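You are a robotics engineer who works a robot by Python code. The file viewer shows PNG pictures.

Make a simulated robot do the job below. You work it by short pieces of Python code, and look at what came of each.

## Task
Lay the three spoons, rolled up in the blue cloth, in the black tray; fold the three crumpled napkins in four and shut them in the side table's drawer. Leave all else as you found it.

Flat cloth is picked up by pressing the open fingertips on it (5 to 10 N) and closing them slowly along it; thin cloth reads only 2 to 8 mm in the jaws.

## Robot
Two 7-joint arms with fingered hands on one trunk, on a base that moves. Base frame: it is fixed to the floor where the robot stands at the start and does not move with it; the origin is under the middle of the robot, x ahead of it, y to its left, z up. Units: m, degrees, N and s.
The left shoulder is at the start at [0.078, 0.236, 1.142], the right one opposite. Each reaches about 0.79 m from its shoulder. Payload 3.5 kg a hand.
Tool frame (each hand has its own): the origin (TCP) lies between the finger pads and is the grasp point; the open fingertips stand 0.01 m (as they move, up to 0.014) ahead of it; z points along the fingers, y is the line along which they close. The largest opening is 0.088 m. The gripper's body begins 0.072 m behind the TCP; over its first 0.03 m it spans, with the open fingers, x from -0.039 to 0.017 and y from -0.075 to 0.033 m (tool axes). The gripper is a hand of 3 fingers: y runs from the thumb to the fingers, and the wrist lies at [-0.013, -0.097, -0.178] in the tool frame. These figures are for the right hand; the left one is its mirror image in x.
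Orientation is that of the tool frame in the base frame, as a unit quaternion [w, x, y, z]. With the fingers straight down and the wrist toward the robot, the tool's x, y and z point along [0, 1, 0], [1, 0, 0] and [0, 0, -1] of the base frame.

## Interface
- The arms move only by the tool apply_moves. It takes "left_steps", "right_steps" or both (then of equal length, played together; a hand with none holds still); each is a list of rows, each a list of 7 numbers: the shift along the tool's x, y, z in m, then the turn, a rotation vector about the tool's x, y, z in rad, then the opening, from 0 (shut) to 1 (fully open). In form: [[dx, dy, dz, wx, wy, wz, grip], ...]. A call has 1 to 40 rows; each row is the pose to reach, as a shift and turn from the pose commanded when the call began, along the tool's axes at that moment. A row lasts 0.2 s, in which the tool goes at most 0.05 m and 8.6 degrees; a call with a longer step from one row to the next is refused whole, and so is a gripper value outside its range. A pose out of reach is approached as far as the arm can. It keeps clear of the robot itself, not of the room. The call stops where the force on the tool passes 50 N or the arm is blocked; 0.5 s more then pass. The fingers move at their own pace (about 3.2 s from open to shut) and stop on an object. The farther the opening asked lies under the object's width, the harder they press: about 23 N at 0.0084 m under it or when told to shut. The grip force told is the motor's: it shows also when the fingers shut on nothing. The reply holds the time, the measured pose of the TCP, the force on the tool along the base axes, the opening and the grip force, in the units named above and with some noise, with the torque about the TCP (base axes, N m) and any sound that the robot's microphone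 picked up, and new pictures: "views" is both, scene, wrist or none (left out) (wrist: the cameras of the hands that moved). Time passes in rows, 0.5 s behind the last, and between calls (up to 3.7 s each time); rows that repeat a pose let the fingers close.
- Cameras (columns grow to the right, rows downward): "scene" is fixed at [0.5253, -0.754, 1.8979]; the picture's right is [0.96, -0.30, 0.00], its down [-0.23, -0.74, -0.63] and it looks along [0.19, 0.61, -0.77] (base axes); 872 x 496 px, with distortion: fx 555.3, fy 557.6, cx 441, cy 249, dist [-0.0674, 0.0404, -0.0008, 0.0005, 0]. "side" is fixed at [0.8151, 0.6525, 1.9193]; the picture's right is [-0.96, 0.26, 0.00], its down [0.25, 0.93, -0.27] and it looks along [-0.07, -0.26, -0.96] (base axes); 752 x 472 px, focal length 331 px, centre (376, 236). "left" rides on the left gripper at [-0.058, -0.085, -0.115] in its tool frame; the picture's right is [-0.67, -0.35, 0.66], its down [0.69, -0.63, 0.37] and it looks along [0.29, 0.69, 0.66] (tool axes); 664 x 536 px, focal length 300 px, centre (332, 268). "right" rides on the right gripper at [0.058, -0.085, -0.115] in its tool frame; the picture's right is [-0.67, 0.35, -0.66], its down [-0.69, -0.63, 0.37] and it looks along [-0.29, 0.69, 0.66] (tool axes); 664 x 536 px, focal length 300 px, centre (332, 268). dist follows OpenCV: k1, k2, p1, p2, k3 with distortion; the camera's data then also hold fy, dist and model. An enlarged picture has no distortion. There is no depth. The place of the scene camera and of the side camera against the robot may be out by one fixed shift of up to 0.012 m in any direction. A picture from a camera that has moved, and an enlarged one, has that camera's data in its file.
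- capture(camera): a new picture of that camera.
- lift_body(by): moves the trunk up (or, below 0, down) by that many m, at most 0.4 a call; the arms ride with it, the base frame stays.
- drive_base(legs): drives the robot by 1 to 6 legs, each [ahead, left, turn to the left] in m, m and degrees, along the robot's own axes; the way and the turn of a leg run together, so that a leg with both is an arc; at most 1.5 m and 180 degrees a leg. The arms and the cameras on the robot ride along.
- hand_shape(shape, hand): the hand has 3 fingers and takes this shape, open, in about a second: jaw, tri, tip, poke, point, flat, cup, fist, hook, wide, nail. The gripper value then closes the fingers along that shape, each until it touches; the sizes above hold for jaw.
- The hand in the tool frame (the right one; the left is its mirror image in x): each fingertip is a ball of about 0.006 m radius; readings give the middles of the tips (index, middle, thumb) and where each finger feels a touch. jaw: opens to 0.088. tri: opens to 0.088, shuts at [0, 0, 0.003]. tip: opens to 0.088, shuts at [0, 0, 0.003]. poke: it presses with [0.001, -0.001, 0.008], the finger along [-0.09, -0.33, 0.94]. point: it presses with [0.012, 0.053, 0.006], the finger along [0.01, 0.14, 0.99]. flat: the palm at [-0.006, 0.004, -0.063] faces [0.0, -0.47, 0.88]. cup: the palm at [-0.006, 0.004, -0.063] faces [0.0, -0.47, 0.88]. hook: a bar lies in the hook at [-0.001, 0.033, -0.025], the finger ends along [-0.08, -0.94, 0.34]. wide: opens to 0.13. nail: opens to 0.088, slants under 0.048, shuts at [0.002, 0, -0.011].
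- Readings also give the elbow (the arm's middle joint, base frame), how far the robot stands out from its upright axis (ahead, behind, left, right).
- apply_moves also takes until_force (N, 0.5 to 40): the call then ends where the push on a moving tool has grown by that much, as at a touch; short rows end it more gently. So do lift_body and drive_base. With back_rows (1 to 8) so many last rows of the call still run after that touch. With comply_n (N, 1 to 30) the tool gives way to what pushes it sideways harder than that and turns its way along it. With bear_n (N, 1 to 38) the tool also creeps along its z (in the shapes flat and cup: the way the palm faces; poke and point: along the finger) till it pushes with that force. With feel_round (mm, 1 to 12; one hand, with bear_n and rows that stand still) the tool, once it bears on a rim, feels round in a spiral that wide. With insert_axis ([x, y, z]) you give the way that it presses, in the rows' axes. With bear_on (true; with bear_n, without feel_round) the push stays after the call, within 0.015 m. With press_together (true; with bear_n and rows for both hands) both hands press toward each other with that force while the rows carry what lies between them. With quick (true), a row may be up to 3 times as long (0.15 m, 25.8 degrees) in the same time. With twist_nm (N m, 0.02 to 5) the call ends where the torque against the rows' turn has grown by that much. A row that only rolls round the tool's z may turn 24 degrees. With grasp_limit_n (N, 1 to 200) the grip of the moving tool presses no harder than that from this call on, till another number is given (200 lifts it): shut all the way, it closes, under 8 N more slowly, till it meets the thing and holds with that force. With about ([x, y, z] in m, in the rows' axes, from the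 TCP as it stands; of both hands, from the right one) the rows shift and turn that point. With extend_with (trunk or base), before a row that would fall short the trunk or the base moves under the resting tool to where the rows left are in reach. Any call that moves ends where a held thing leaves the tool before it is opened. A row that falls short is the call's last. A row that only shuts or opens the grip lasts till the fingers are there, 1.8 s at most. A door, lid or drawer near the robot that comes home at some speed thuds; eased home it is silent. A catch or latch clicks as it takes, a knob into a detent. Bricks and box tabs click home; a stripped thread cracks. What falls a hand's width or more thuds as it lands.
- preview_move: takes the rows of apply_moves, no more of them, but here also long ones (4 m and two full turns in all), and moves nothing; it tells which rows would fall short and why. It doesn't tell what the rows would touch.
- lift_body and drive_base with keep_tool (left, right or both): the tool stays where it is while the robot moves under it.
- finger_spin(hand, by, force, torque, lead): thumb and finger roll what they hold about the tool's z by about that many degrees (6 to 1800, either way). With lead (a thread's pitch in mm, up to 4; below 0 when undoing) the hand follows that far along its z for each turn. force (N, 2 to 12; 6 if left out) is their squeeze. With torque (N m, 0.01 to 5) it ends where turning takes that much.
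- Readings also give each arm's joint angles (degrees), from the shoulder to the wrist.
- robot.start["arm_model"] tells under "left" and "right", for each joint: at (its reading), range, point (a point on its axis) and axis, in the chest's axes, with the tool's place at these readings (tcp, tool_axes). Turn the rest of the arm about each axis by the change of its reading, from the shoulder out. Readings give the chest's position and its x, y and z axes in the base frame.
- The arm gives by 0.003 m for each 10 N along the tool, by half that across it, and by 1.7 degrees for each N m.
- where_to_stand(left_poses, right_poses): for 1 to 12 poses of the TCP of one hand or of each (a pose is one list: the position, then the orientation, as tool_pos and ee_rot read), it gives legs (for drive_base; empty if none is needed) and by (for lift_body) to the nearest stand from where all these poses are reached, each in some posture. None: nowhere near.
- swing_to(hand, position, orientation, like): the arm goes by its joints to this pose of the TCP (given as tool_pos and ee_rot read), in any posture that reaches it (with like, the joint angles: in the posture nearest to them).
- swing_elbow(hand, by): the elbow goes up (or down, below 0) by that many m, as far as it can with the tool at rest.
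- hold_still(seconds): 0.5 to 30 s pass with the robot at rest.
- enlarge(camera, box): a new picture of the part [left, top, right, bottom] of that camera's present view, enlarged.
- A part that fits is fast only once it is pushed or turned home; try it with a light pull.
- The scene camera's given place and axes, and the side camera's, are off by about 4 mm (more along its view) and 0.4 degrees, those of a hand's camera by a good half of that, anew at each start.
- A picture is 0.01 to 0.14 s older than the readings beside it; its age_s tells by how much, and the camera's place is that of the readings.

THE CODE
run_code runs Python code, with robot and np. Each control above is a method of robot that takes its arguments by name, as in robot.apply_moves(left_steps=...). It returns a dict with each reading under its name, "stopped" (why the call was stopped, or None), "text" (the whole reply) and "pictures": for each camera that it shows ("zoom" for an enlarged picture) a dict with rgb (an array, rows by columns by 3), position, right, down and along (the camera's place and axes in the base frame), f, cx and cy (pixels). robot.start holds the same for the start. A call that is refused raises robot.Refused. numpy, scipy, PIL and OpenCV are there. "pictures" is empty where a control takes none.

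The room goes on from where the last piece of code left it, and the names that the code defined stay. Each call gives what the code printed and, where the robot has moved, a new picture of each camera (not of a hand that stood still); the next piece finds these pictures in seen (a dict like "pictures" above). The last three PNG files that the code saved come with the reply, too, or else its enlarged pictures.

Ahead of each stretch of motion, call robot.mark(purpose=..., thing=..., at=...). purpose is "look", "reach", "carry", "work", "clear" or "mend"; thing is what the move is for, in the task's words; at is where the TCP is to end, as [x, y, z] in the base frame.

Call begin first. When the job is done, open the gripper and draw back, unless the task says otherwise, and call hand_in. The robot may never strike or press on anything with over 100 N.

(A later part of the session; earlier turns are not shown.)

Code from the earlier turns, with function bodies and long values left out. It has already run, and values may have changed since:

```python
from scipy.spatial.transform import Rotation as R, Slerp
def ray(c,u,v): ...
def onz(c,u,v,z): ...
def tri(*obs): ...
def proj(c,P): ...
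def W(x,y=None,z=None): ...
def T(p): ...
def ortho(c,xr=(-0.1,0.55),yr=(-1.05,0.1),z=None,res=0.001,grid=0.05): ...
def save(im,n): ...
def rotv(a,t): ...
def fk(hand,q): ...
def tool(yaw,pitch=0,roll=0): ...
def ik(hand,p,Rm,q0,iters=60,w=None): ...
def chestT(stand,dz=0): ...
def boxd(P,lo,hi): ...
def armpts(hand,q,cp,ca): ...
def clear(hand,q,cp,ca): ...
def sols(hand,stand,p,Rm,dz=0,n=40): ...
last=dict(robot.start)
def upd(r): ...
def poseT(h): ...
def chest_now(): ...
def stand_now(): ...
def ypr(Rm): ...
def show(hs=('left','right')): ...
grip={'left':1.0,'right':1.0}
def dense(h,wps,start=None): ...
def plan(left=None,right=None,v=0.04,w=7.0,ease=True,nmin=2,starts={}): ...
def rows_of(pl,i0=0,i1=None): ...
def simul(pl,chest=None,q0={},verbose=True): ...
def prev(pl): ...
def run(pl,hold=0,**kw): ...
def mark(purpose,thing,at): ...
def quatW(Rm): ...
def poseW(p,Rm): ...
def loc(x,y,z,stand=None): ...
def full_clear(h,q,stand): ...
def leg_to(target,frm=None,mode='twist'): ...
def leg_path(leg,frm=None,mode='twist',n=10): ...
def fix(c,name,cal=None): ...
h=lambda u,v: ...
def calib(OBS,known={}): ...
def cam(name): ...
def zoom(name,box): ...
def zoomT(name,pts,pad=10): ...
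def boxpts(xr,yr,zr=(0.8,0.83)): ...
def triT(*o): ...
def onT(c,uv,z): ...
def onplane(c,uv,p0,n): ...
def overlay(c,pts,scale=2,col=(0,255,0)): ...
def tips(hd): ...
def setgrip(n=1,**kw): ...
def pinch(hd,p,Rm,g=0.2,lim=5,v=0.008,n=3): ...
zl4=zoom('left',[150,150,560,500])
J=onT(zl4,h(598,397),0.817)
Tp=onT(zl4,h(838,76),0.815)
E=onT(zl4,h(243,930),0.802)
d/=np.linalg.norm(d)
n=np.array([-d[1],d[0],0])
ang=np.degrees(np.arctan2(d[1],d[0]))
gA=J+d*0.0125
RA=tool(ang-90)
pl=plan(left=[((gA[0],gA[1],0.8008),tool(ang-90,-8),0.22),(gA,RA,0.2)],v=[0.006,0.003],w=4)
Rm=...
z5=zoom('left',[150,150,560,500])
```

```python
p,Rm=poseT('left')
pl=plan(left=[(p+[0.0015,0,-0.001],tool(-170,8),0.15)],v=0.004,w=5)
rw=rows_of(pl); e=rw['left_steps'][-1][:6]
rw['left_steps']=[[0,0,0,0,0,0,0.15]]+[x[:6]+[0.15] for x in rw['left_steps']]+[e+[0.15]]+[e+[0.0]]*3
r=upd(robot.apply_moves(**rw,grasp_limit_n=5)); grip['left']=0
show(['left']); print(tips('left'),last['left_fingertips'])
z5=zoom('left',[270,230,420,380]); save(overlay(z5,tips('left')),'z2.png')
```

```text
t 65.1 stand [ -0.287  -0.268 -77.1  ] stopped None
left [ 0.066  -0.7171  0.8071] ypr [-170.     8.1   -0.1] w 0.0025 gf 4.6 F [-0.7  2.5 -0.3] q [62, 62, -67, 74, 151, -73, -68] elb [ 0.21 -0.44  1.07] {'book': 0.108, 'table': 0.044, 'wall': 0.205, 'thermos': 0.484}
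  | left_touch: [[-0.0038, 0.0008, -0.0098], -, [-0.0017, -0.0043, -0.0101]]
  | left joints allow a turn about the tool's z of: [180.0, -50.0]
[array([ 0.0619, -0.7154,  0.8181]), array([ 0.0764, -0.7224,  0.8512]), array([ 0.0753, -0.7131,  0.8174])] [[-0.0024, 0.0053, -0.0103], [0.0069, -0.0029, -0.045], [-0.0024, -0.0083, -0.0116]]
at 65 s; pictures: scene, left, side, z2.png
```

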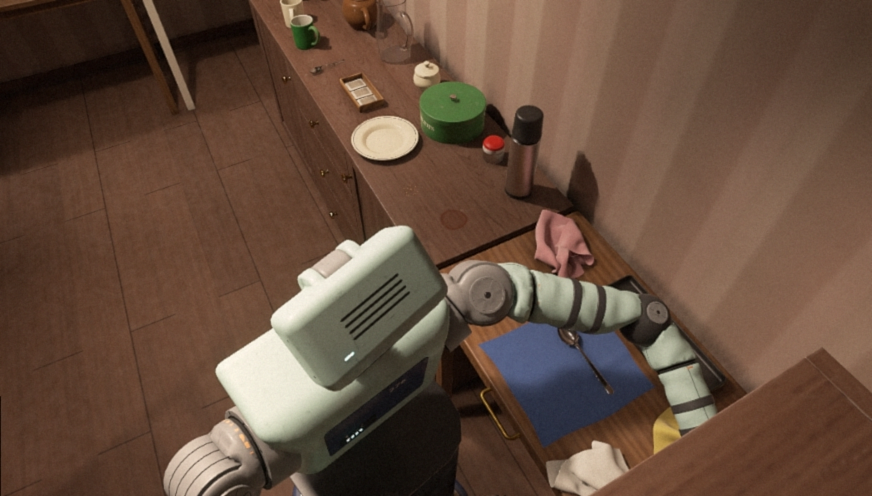

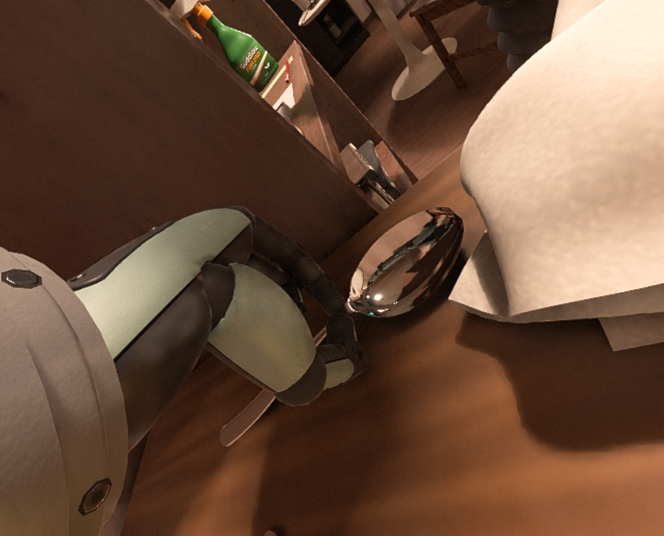

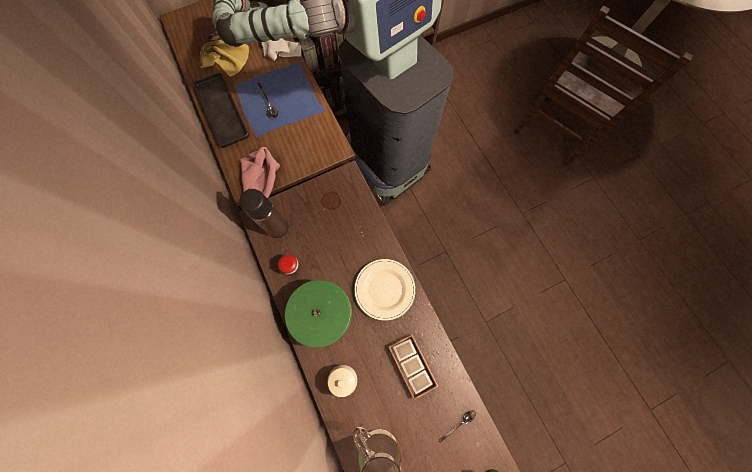

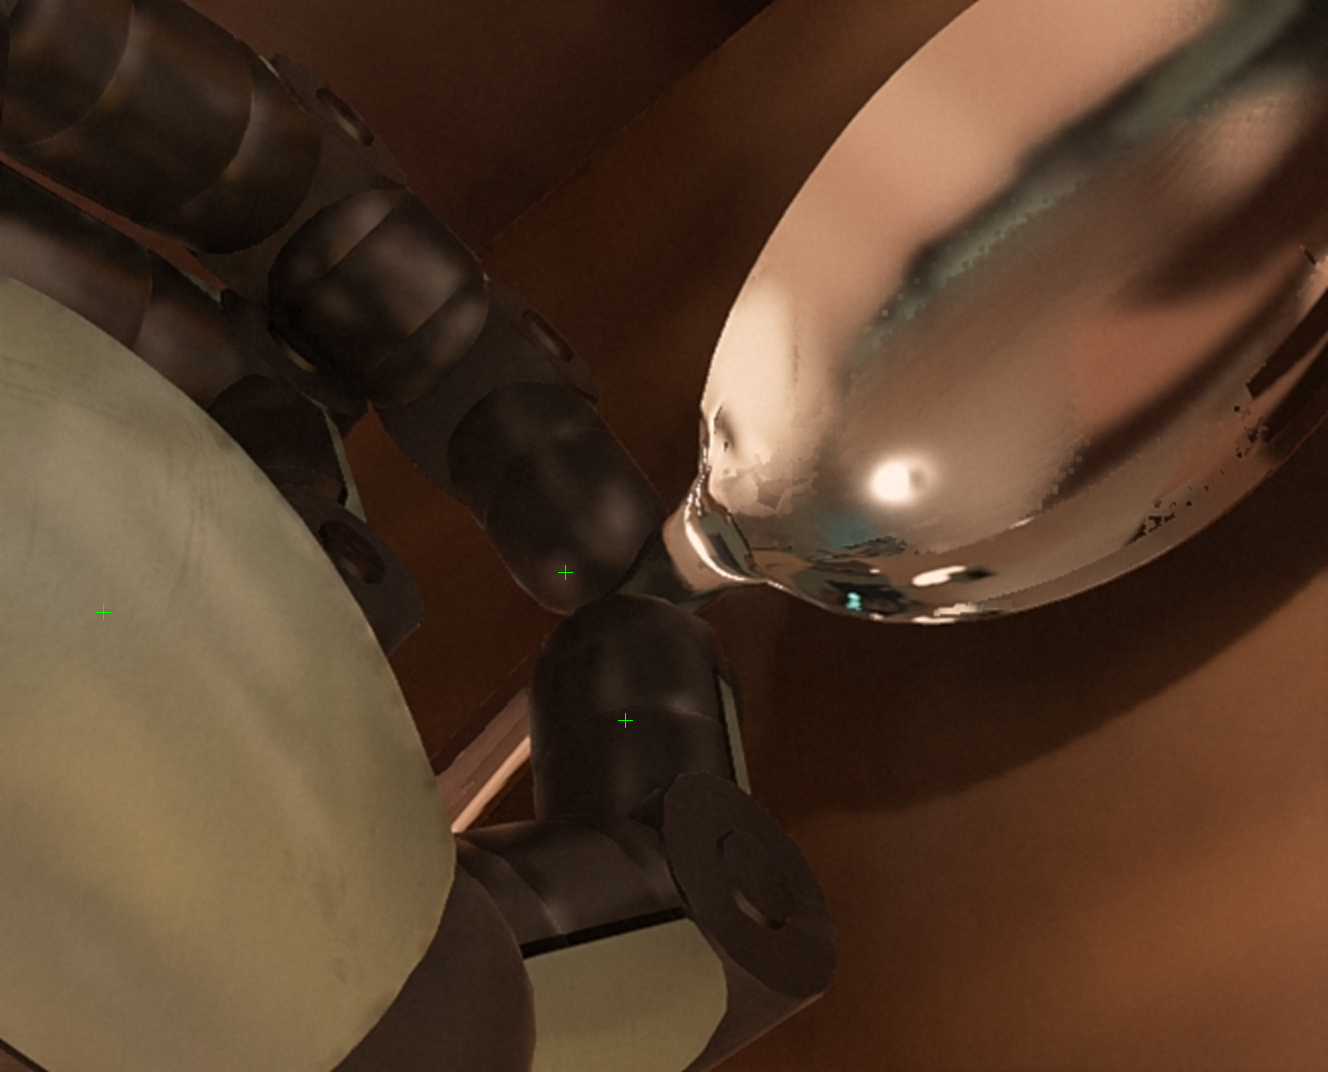

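```python
p,Rm=poseT('left'); mark('carry','the second spoon',(0.205,-0.345,0.812))
r=run(plan(left=[(p+[0.002,0,0.03],Rm,0)],v=0.008)); show(['left'])
if 'left_touch' in last['text']:
    pl=plan(left=[((0.085,-0.71,0.89),tool(-170,5),0),((0.16,-0.52,0.895),tool(-176,0),0),((0.204,-0.345,0.85),tool(-179,-8,-4),0)],v=[0.025,0.035,0.03]); simul(pl)
    r=run(pl); show(['left'])
zl4=zoom('left',[100,130,560,500]); save(overlay(zl4,tips('left')),'z1.png')
zc2=zoomT('scene',boxpts((0.15,0.26),(-0.25,-0.48),(0.8,0.87))); save(overlay(zc2,[]),'z2.png')
zs2=zoomT('side',boxpts((0.15,0.26),(-0.25,-0.48),(0.8,0.87))); save(overlay(zs2,[]),'z3.png')
```

```text
t 66.7 stand [ -0.287  -0.268 -77.1  ] stopped None
left [ 0.068  -0.7169  0.8372] ypr [-170.     8.1   -0.1] w 0.0018 gf 5.2 F [-1.1  0.3 -3.7] q [61, 64, -62, 77, 150, -76, -63] elb [ 0.22 -0.43  1.07] {'book': 0.11, 'table': 0.074, 'wall': 0.199, 'thermos': 0.48}
  | left_touch: [[-0.0041, 0.0009, -0.0089], -, [-0.0027, -0.0054, -0.0063]]
  | left joints allow a turn about the tool's z of: [190.0, -50.0]
left rows 16 bad [] {'book': 0.11, 'table': 0.072, 'wall': 0.149, 'thermos': 0.35} q end [  33.  124.  -77.  121.  157.  -57. -112.] elb [ 0.22 -0.21  1.27] max dq 7.0
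t 70.5 stand [ -0.287  -0.268 -77.1  ] stopped None
left [ 0.2044 -0.3452  0.8495] ypr [-179.2   -7.9   -4.2] w 0.0018 gf 5.1 F [-1.8 -0.2 -1.5] q [32, 125, -77, 121, 158, -57, -113] elb [ 0.22 -0.22  1.28] {'book': 0.356, 'table': 0.094, 'wall': 0.148, 'thermos': 0.356}
  | left_touch: [[-0.0013, -0.0002, -0.0079], -, [-0.0038, -0.005, -0.0064]]
  | left joints allow a turn about the tool's z of: [130.0, -100.0]
at 70 s; pictures: scene, left, side, z1.png, z2.png, z3.png
```

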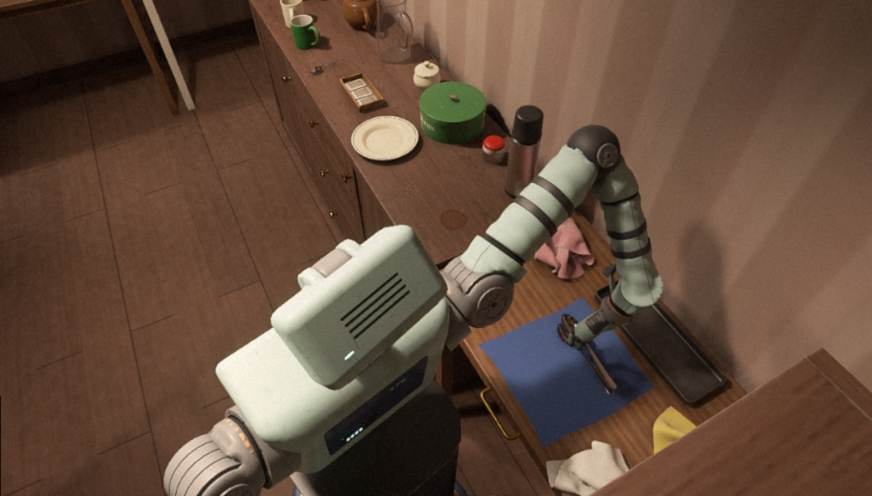

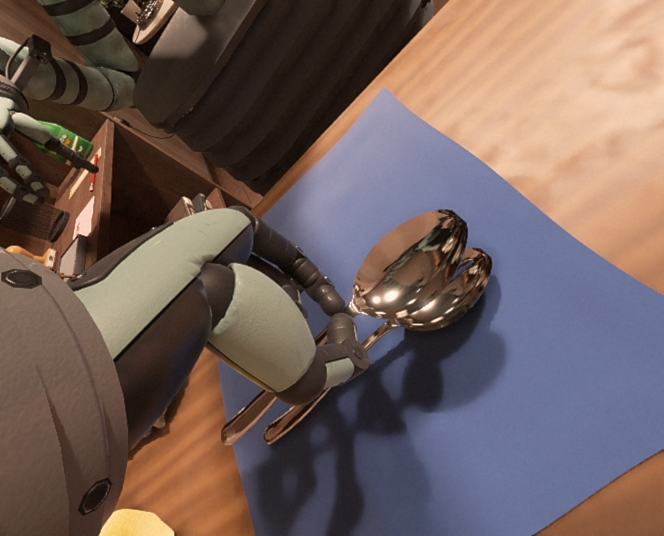

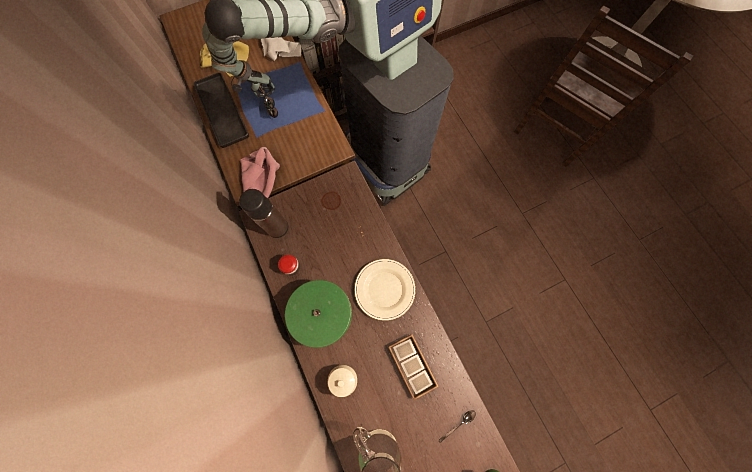

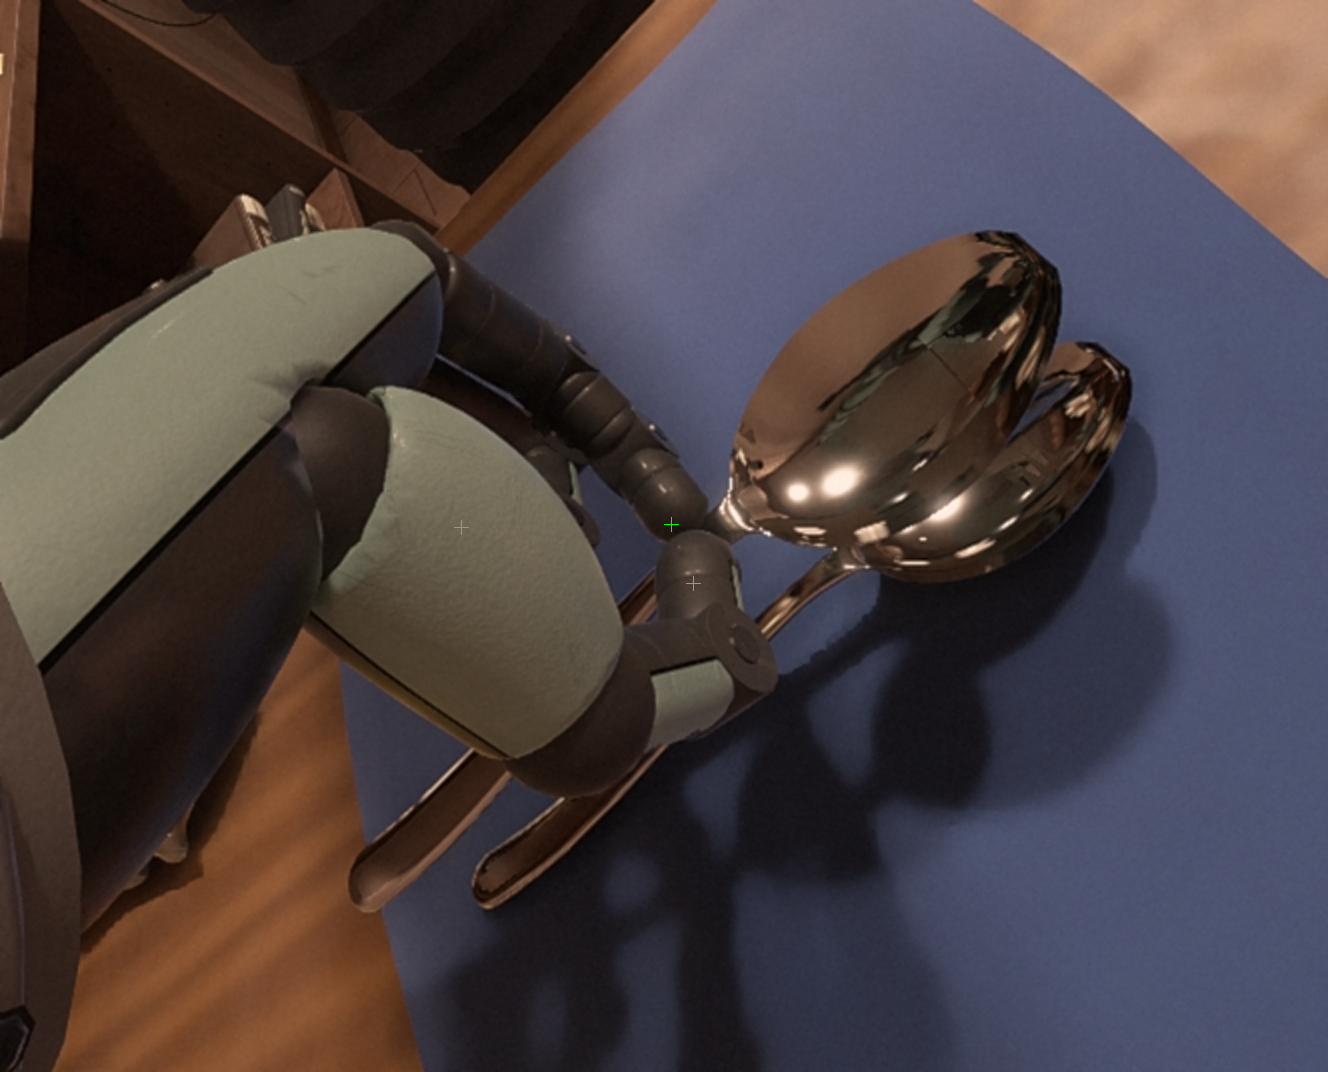

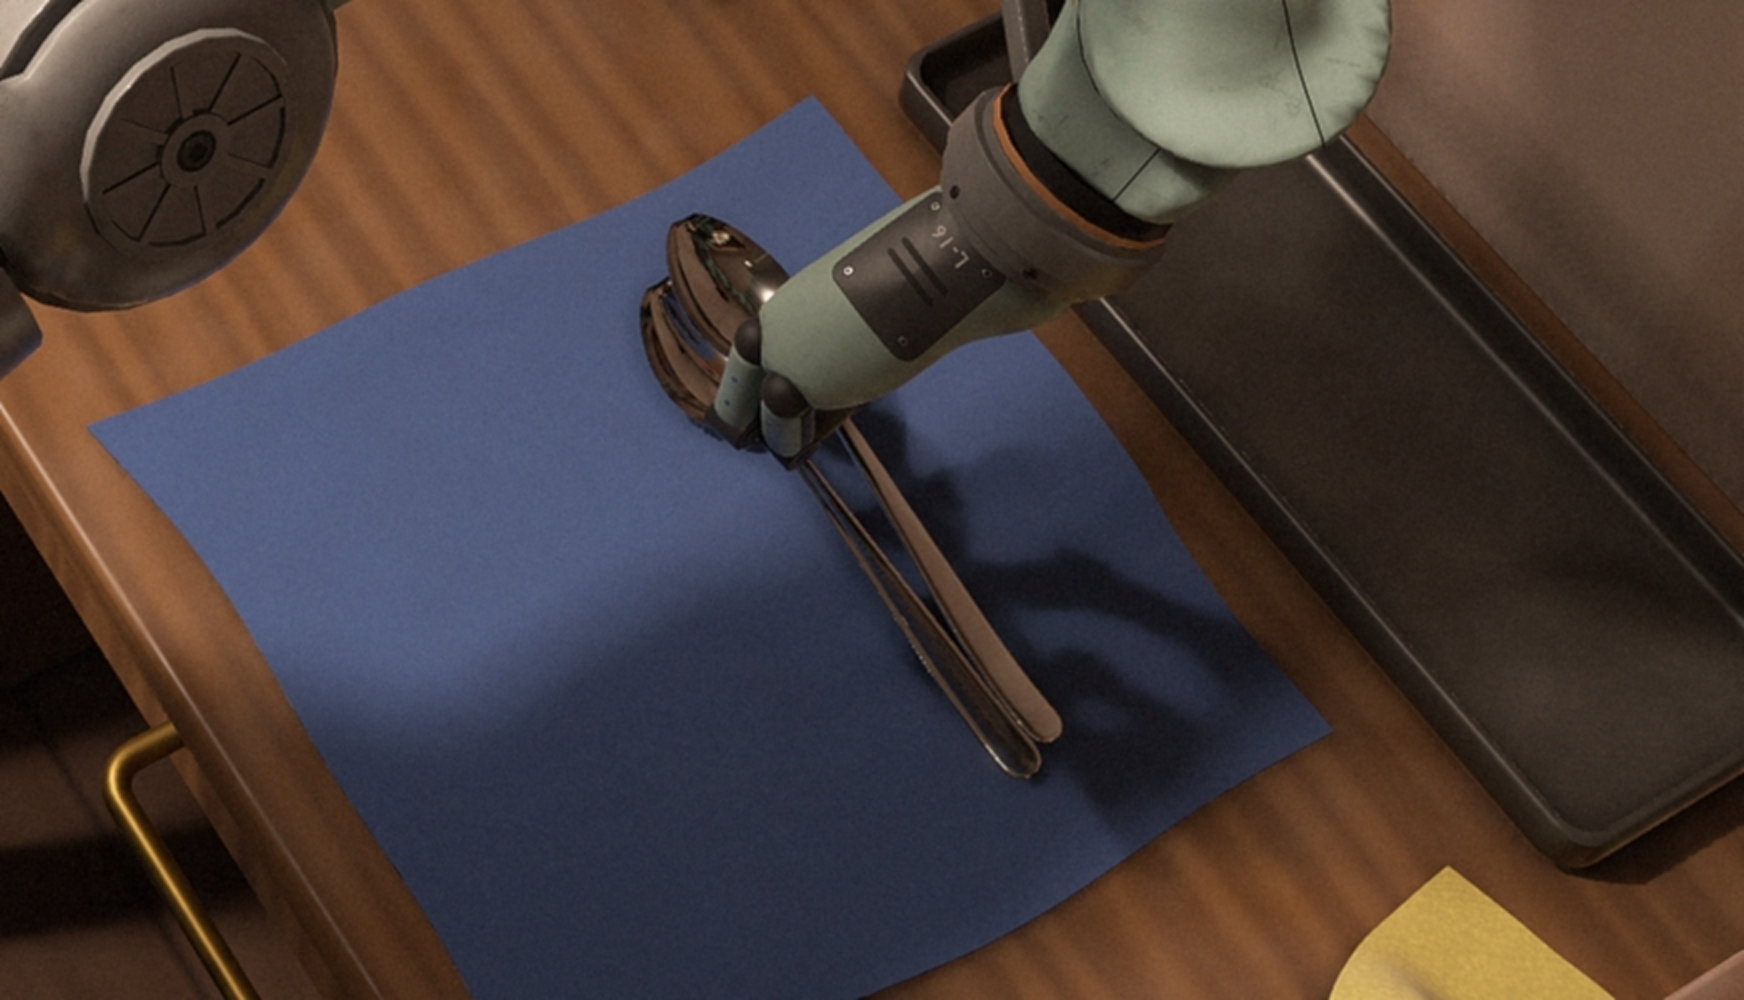

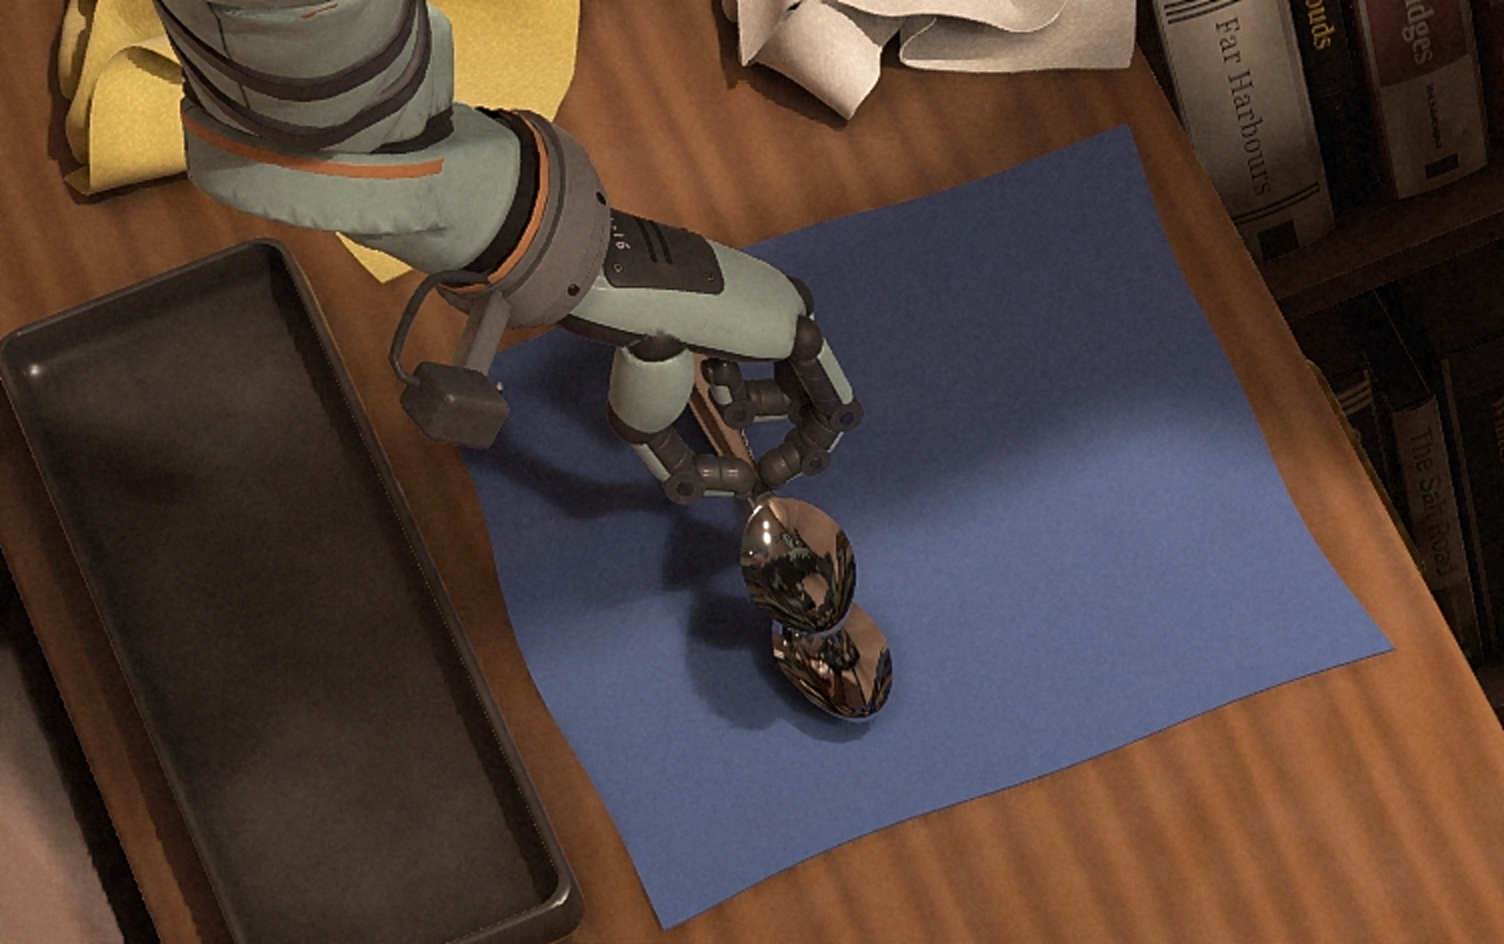

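```python
t2,e=triT((zl4,*h(1035,247)),(zc2,*h(682,218)),(zs2,*h(825,630))); print(t2,e)
e2,e=triT((zl4,*h(357,903)),(zc2,*h(1054,739))); print(e2,e)
t1,e=triT((zl4,*h(1113,353)),(zc2,*h(653,286)),(zs2,*h(865,718))); print(t1,e)
e1,e=triT((zl4,*h(480,903)),(zc2,*h(1030,775))); print(e1,e)
for v in (t1-e1,t2-e2): print('len',np.linalg.norm(v),'yaw',np.degrees(np.arctan2(v[1],v[0])),'elev',np.degrees(np.arcsin(v[2]/np.linalg.norm(v))))
def align(hd,a,b,a2,b2):
    """tool pose that takes held points a,b to a2,b2 (a exact)"""
    p,Rm=poseT(hd); u=(b-a)/np.linalg.norm(b-a); w=(b2-a2)/np.linalg.norm(b2-a2); ax=np.cross(u,w)
    Q=R.from_rotvec(ax/np.linalg.norm(ax)*np.arcsin(np.linalg.norm(ax))).as_matrix()
    return a2+Q@(p-a),Q@Rm
pp,RR=align('left',t2,e2,t1+[0,0.001,0.0055],e1+[0,0.001,0.0045]); print(pp,ypr(RR))
```

```text
[ 0.2045 -0.2729  0.8607] [0.0014, 0.0014, 0.0018]
[ 0.2055 -0.4613  0.8352] [0.0001, 0.0001]
[ 0.2051 -0.2695  0.8145] [0.0014, 0.0014, 0.0018]
[ 0.2097 -0.4589  0.8013] [0.0006, 0.0006]
len 0.1899749160385185 yaw 91.38964936428978 elev 3.976772755999301
len 0.19016390991214388 yaw 90.30376006153648 elev 7.699476786339286
[ 0.2064 -0.3413  0.8132] [-177.6859   -7.925    -0.7164]
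at 70 s; pictures: none, as the robot has not moved
```

```python
pl=plan(left=[(pp+[0,0,0.0005],RR,0)],v=0.008,w=3)
rw=rows_of(pl); e=rw['left_steps'][-1][:6]; rw['left_steps']+=[e+[0.0]]
r=upd(robot.apply_moves(**rw)); show(['left'])
mark('clear','the second spoon',pp+[0,0,0.05])
r=setgrip(left=0.3); show(['left'])
zl4=zoom('left',[100,130,560,500]); save(overlay(zl4,tips('left')),'z1.png')
```

```text
t 72.3 stand [ -0.287  -0.268 -77.1  ] stopped None
left [ 0.2065 -0.3415  0.8135] ypr [-177.8   -8.2   -0.5] w 0.0018 gf 5.0 F [-1.9  0.7  0.4] q [32, 121, -82, 119, 157, -48, -122] elb [ 0.23 -0.22  1.26] {'book': 0.356, 'table': 0.058, 'wall': 0.147, 'thermos': 0.346}
  | left_touch: [[-0.0021, 0.0001, -0.0081], -, [-0.0027, -0.0053, -0.007]]
  | left joints allow a turn about the tool's z of: [140.0, -90.0]
t 73.7 stand [ -0.287  -0.268 -77.1  ] stopped None
left [ 0.2065 -0.3415  0.8133] ypr [-177.8   -8.2   -0.5] w 0.027 gf 0.2 F [-1.7  0.9 -0.7] q [32, 120, -82, 119, 157, -48, -122] elb [ 0.23 -0.22  1.26] {'book': 0.356, 'table': 0.058, 'wall': 0.147, 'thermos': 0.346}
  | left joints allow a turn about the tool's z of: [140.0, -90.0]
at 74 s; pictures: scene, left, side, z1.png
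```

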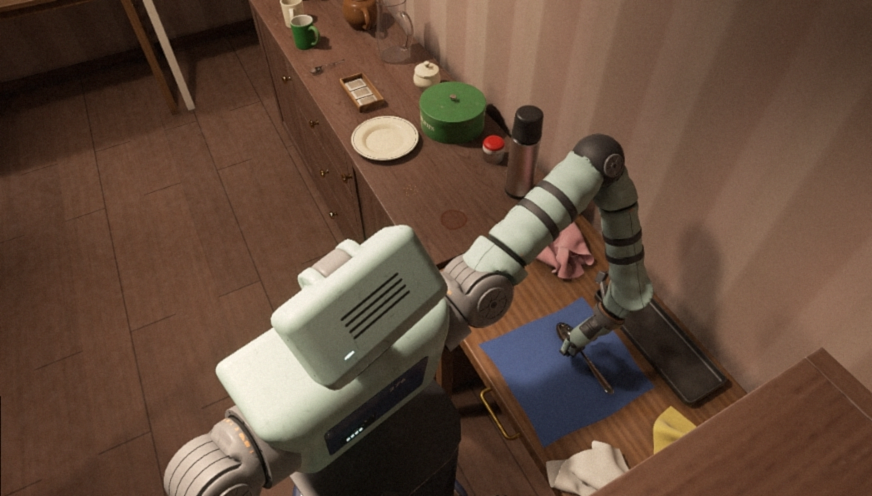

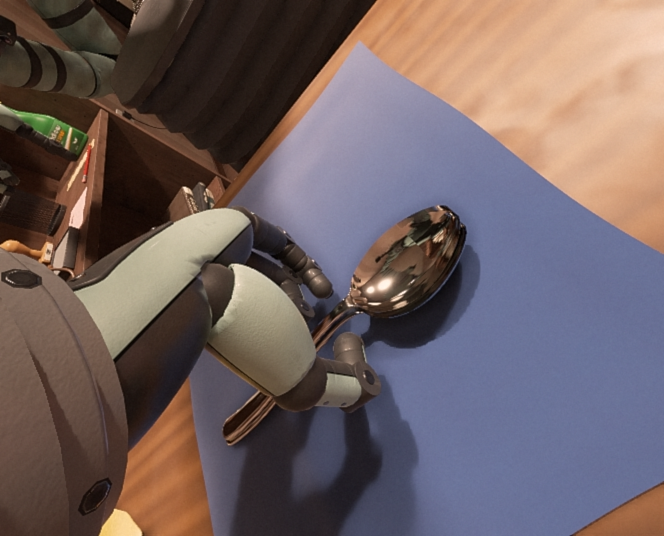

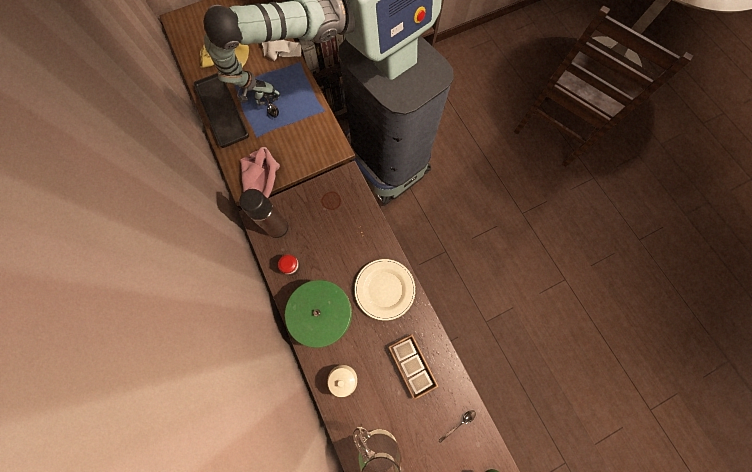

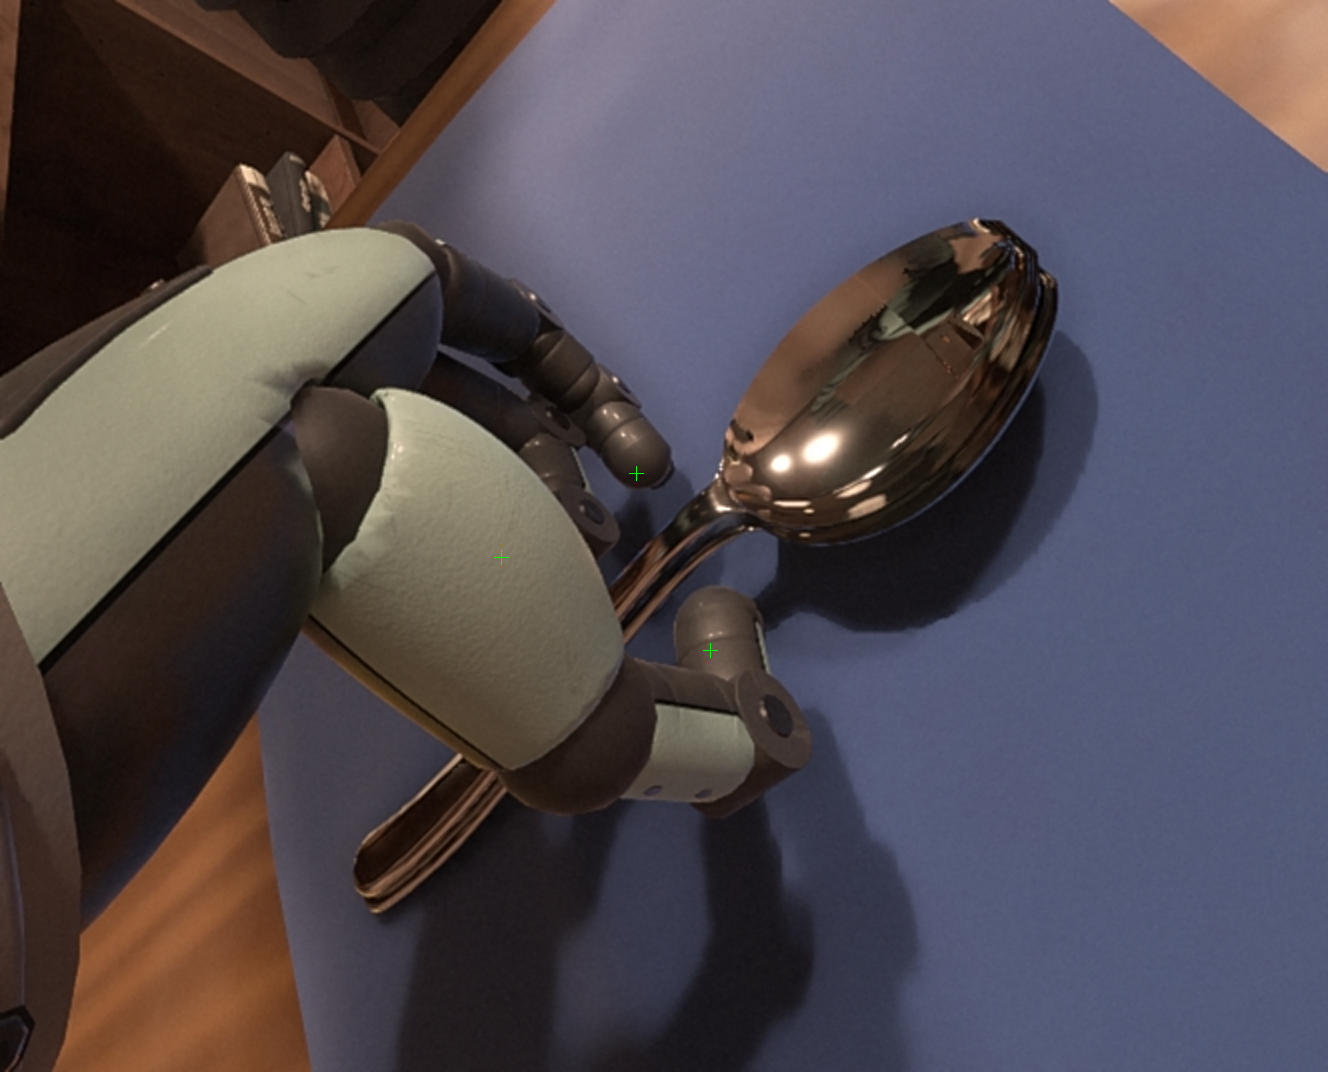

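```python
mark('reach','the third spoon',(0.252,-0.756,0.807))
pl=plan(left=[((0.206,-0.343,0.855),tool(-176,-5),0.28),((0.225,-0.56,0.895),tool(-118),0.22),((0.25,-0.748,0.875),tool(-80),0.22),((0.252,-0.7555,0.828),tool(-77.1),0.22)],v=[0.02,0.04,0.04,0.02])
simul(pl); prev(pl)
r=run(pl); show(['left'])
zl4=zoom('left',[100,150,520,520])
save(overlay(zl4,tips('left')+[(0.2577,-0.754,0.817),(0.1352,-0.783,0.803),(0.319,-0.741,0.815)]),'z1.png')
```

```text
left rows 20 bad [3, 4] {'book': 0.191, 'table': 0.057, 'wall': 0.132, 'thermos': 0.314} q end [ 78.  76. -95.  81.  82. -30.  46.] elb [ 0.24 -0.41  1.15] max dq 19.0
every row is in reach
left fingertips at the last pose, as now bent (base frame): [[1.118, -0.691, 0.839], [1.117, -0.667, 0.868], [1.102, -0.655, 0.84]]
t 78.2 stand [ -0.287  -0.268 -77.1  ] stopped None
left [ 0.2537 -0.7558  0.8278] ypr [-77.   -0.1  -0.4] w 0.0202 gf 0.1 F [-0.7  0.3  0.6] q [76, 77, -92, 82, 83, -31, 45] elb [ 0.24 -0.4   1.15] {'book': 0.194, 'table': 0.07, 'wall': 0.172, 'thermos': 0.468}
  | left joints allow a turn about the tool's z of: [0.0, -120.0]
at 78 s; pictures: scene, left, side, z1.png
```

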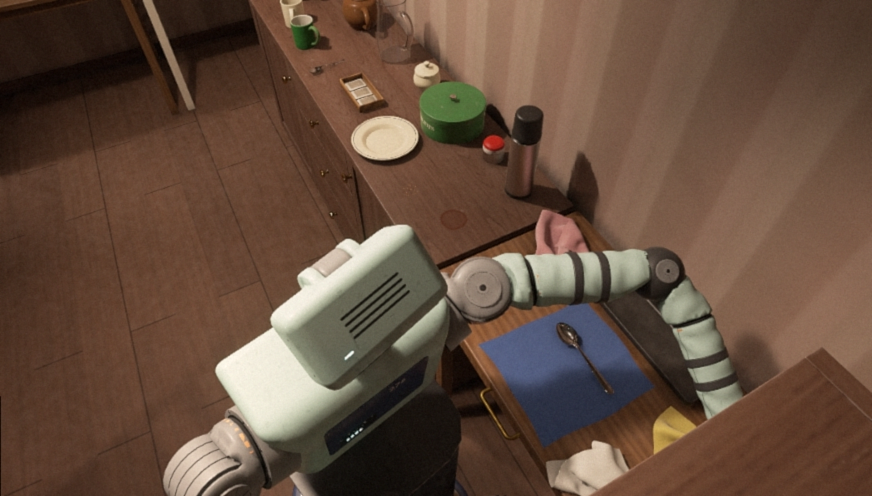

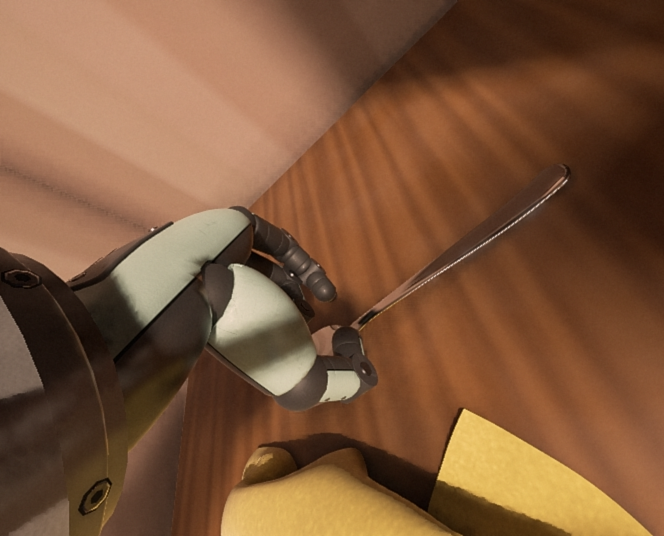

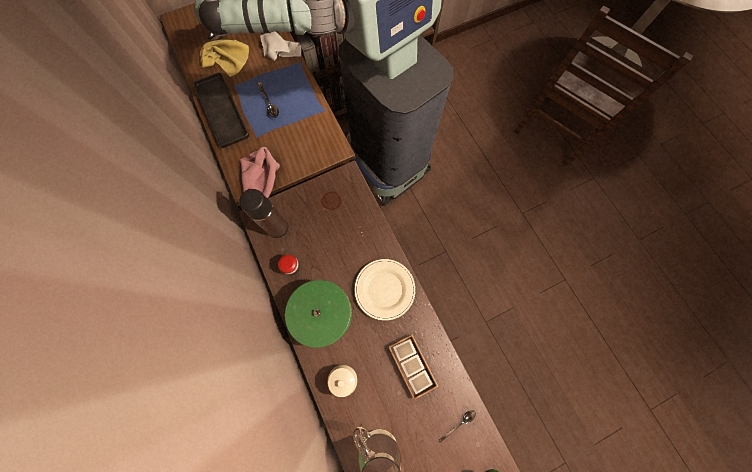

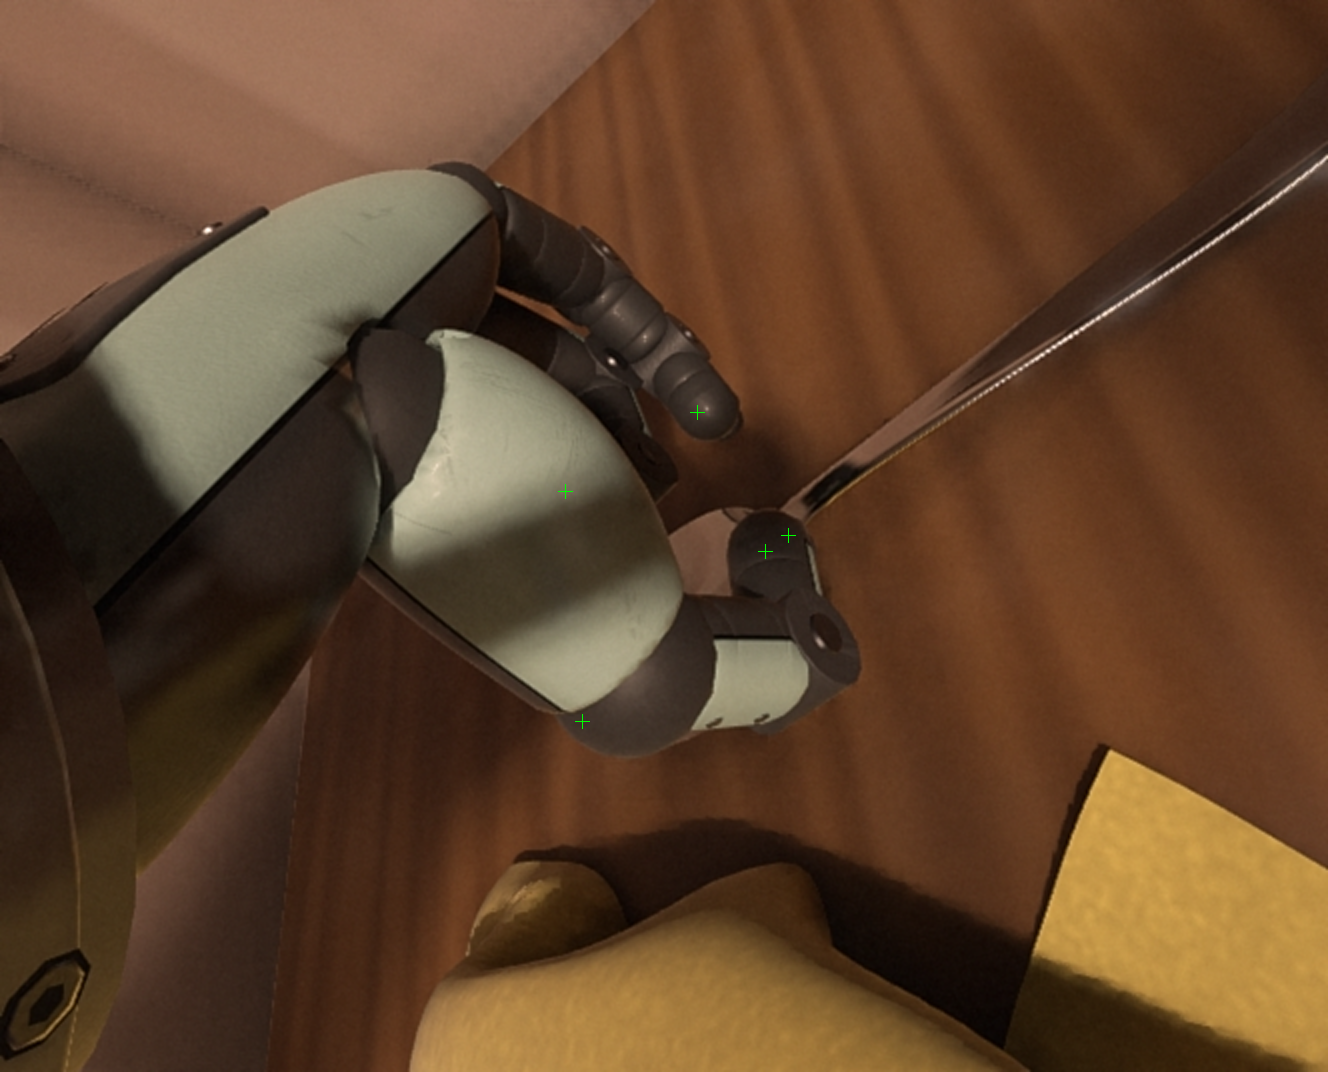

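```python
Lf=fix(seen['left'],'left'); zB=zl4
N1=onT(zl4,h(800,510),0.817); N2=onT(zl4,h(850,470),0.8165); E=onT(Lf,(567,167),0.803); J=onT(zl4,h(772,532),0.817); print(J,N1,N2,E)
d=(J-E); d[2]=0; d/=np.linalg.norm(d); ang=np.degrees(np.arctan2(d[1],d[0])); print(ang)
gB=J-d*0.007; gB[2]=0.8063; RB=tool(ang-90,3)
r=run(plan(left=[(gB,RB,0.2)],v=0.008)); show(['left']); print(tips('left'))
z5=zoom('left',[270,230,420,380]); save(overlay(z5,tips('left')+[J,N1,N2]),'z2.png')
```

```text
[ 0.2611 -0.7561  0.817 ] [ 0.2539 -0.7572  0.817 ] [ 0.2419 -0.7595  0.8165] [ 0.1352 -0.7823  0.803 ]
11.724123159477498
t 79.4 stand [ -0.287  -0.268 -77.1  ] stopped None
left [ 0.2545 -0.7568  0.8069] ypr [-77.9   2.9   0.3] w 0.018 gf 0.0 F [-0.4 -0.2  0. ] q [72, 76, -91, 81, 71, -26, 51] elb [ 0.24 -0.4   1.13] {'book': 0.194, 'table': 0.048, 'wall': 0.173, 'thermos': 0.465}
  | left joints allow a turn about the tool's z of: [0.0, -130.0]
[array([ 0.2555, -0.7709,  0.8182]), array([ 0.2604, -0.7492,  0.8458]), array([ 0.2491, -0.7414,  0.8165])]
at 79 s; pictures: scene, left, side, z2.png
```

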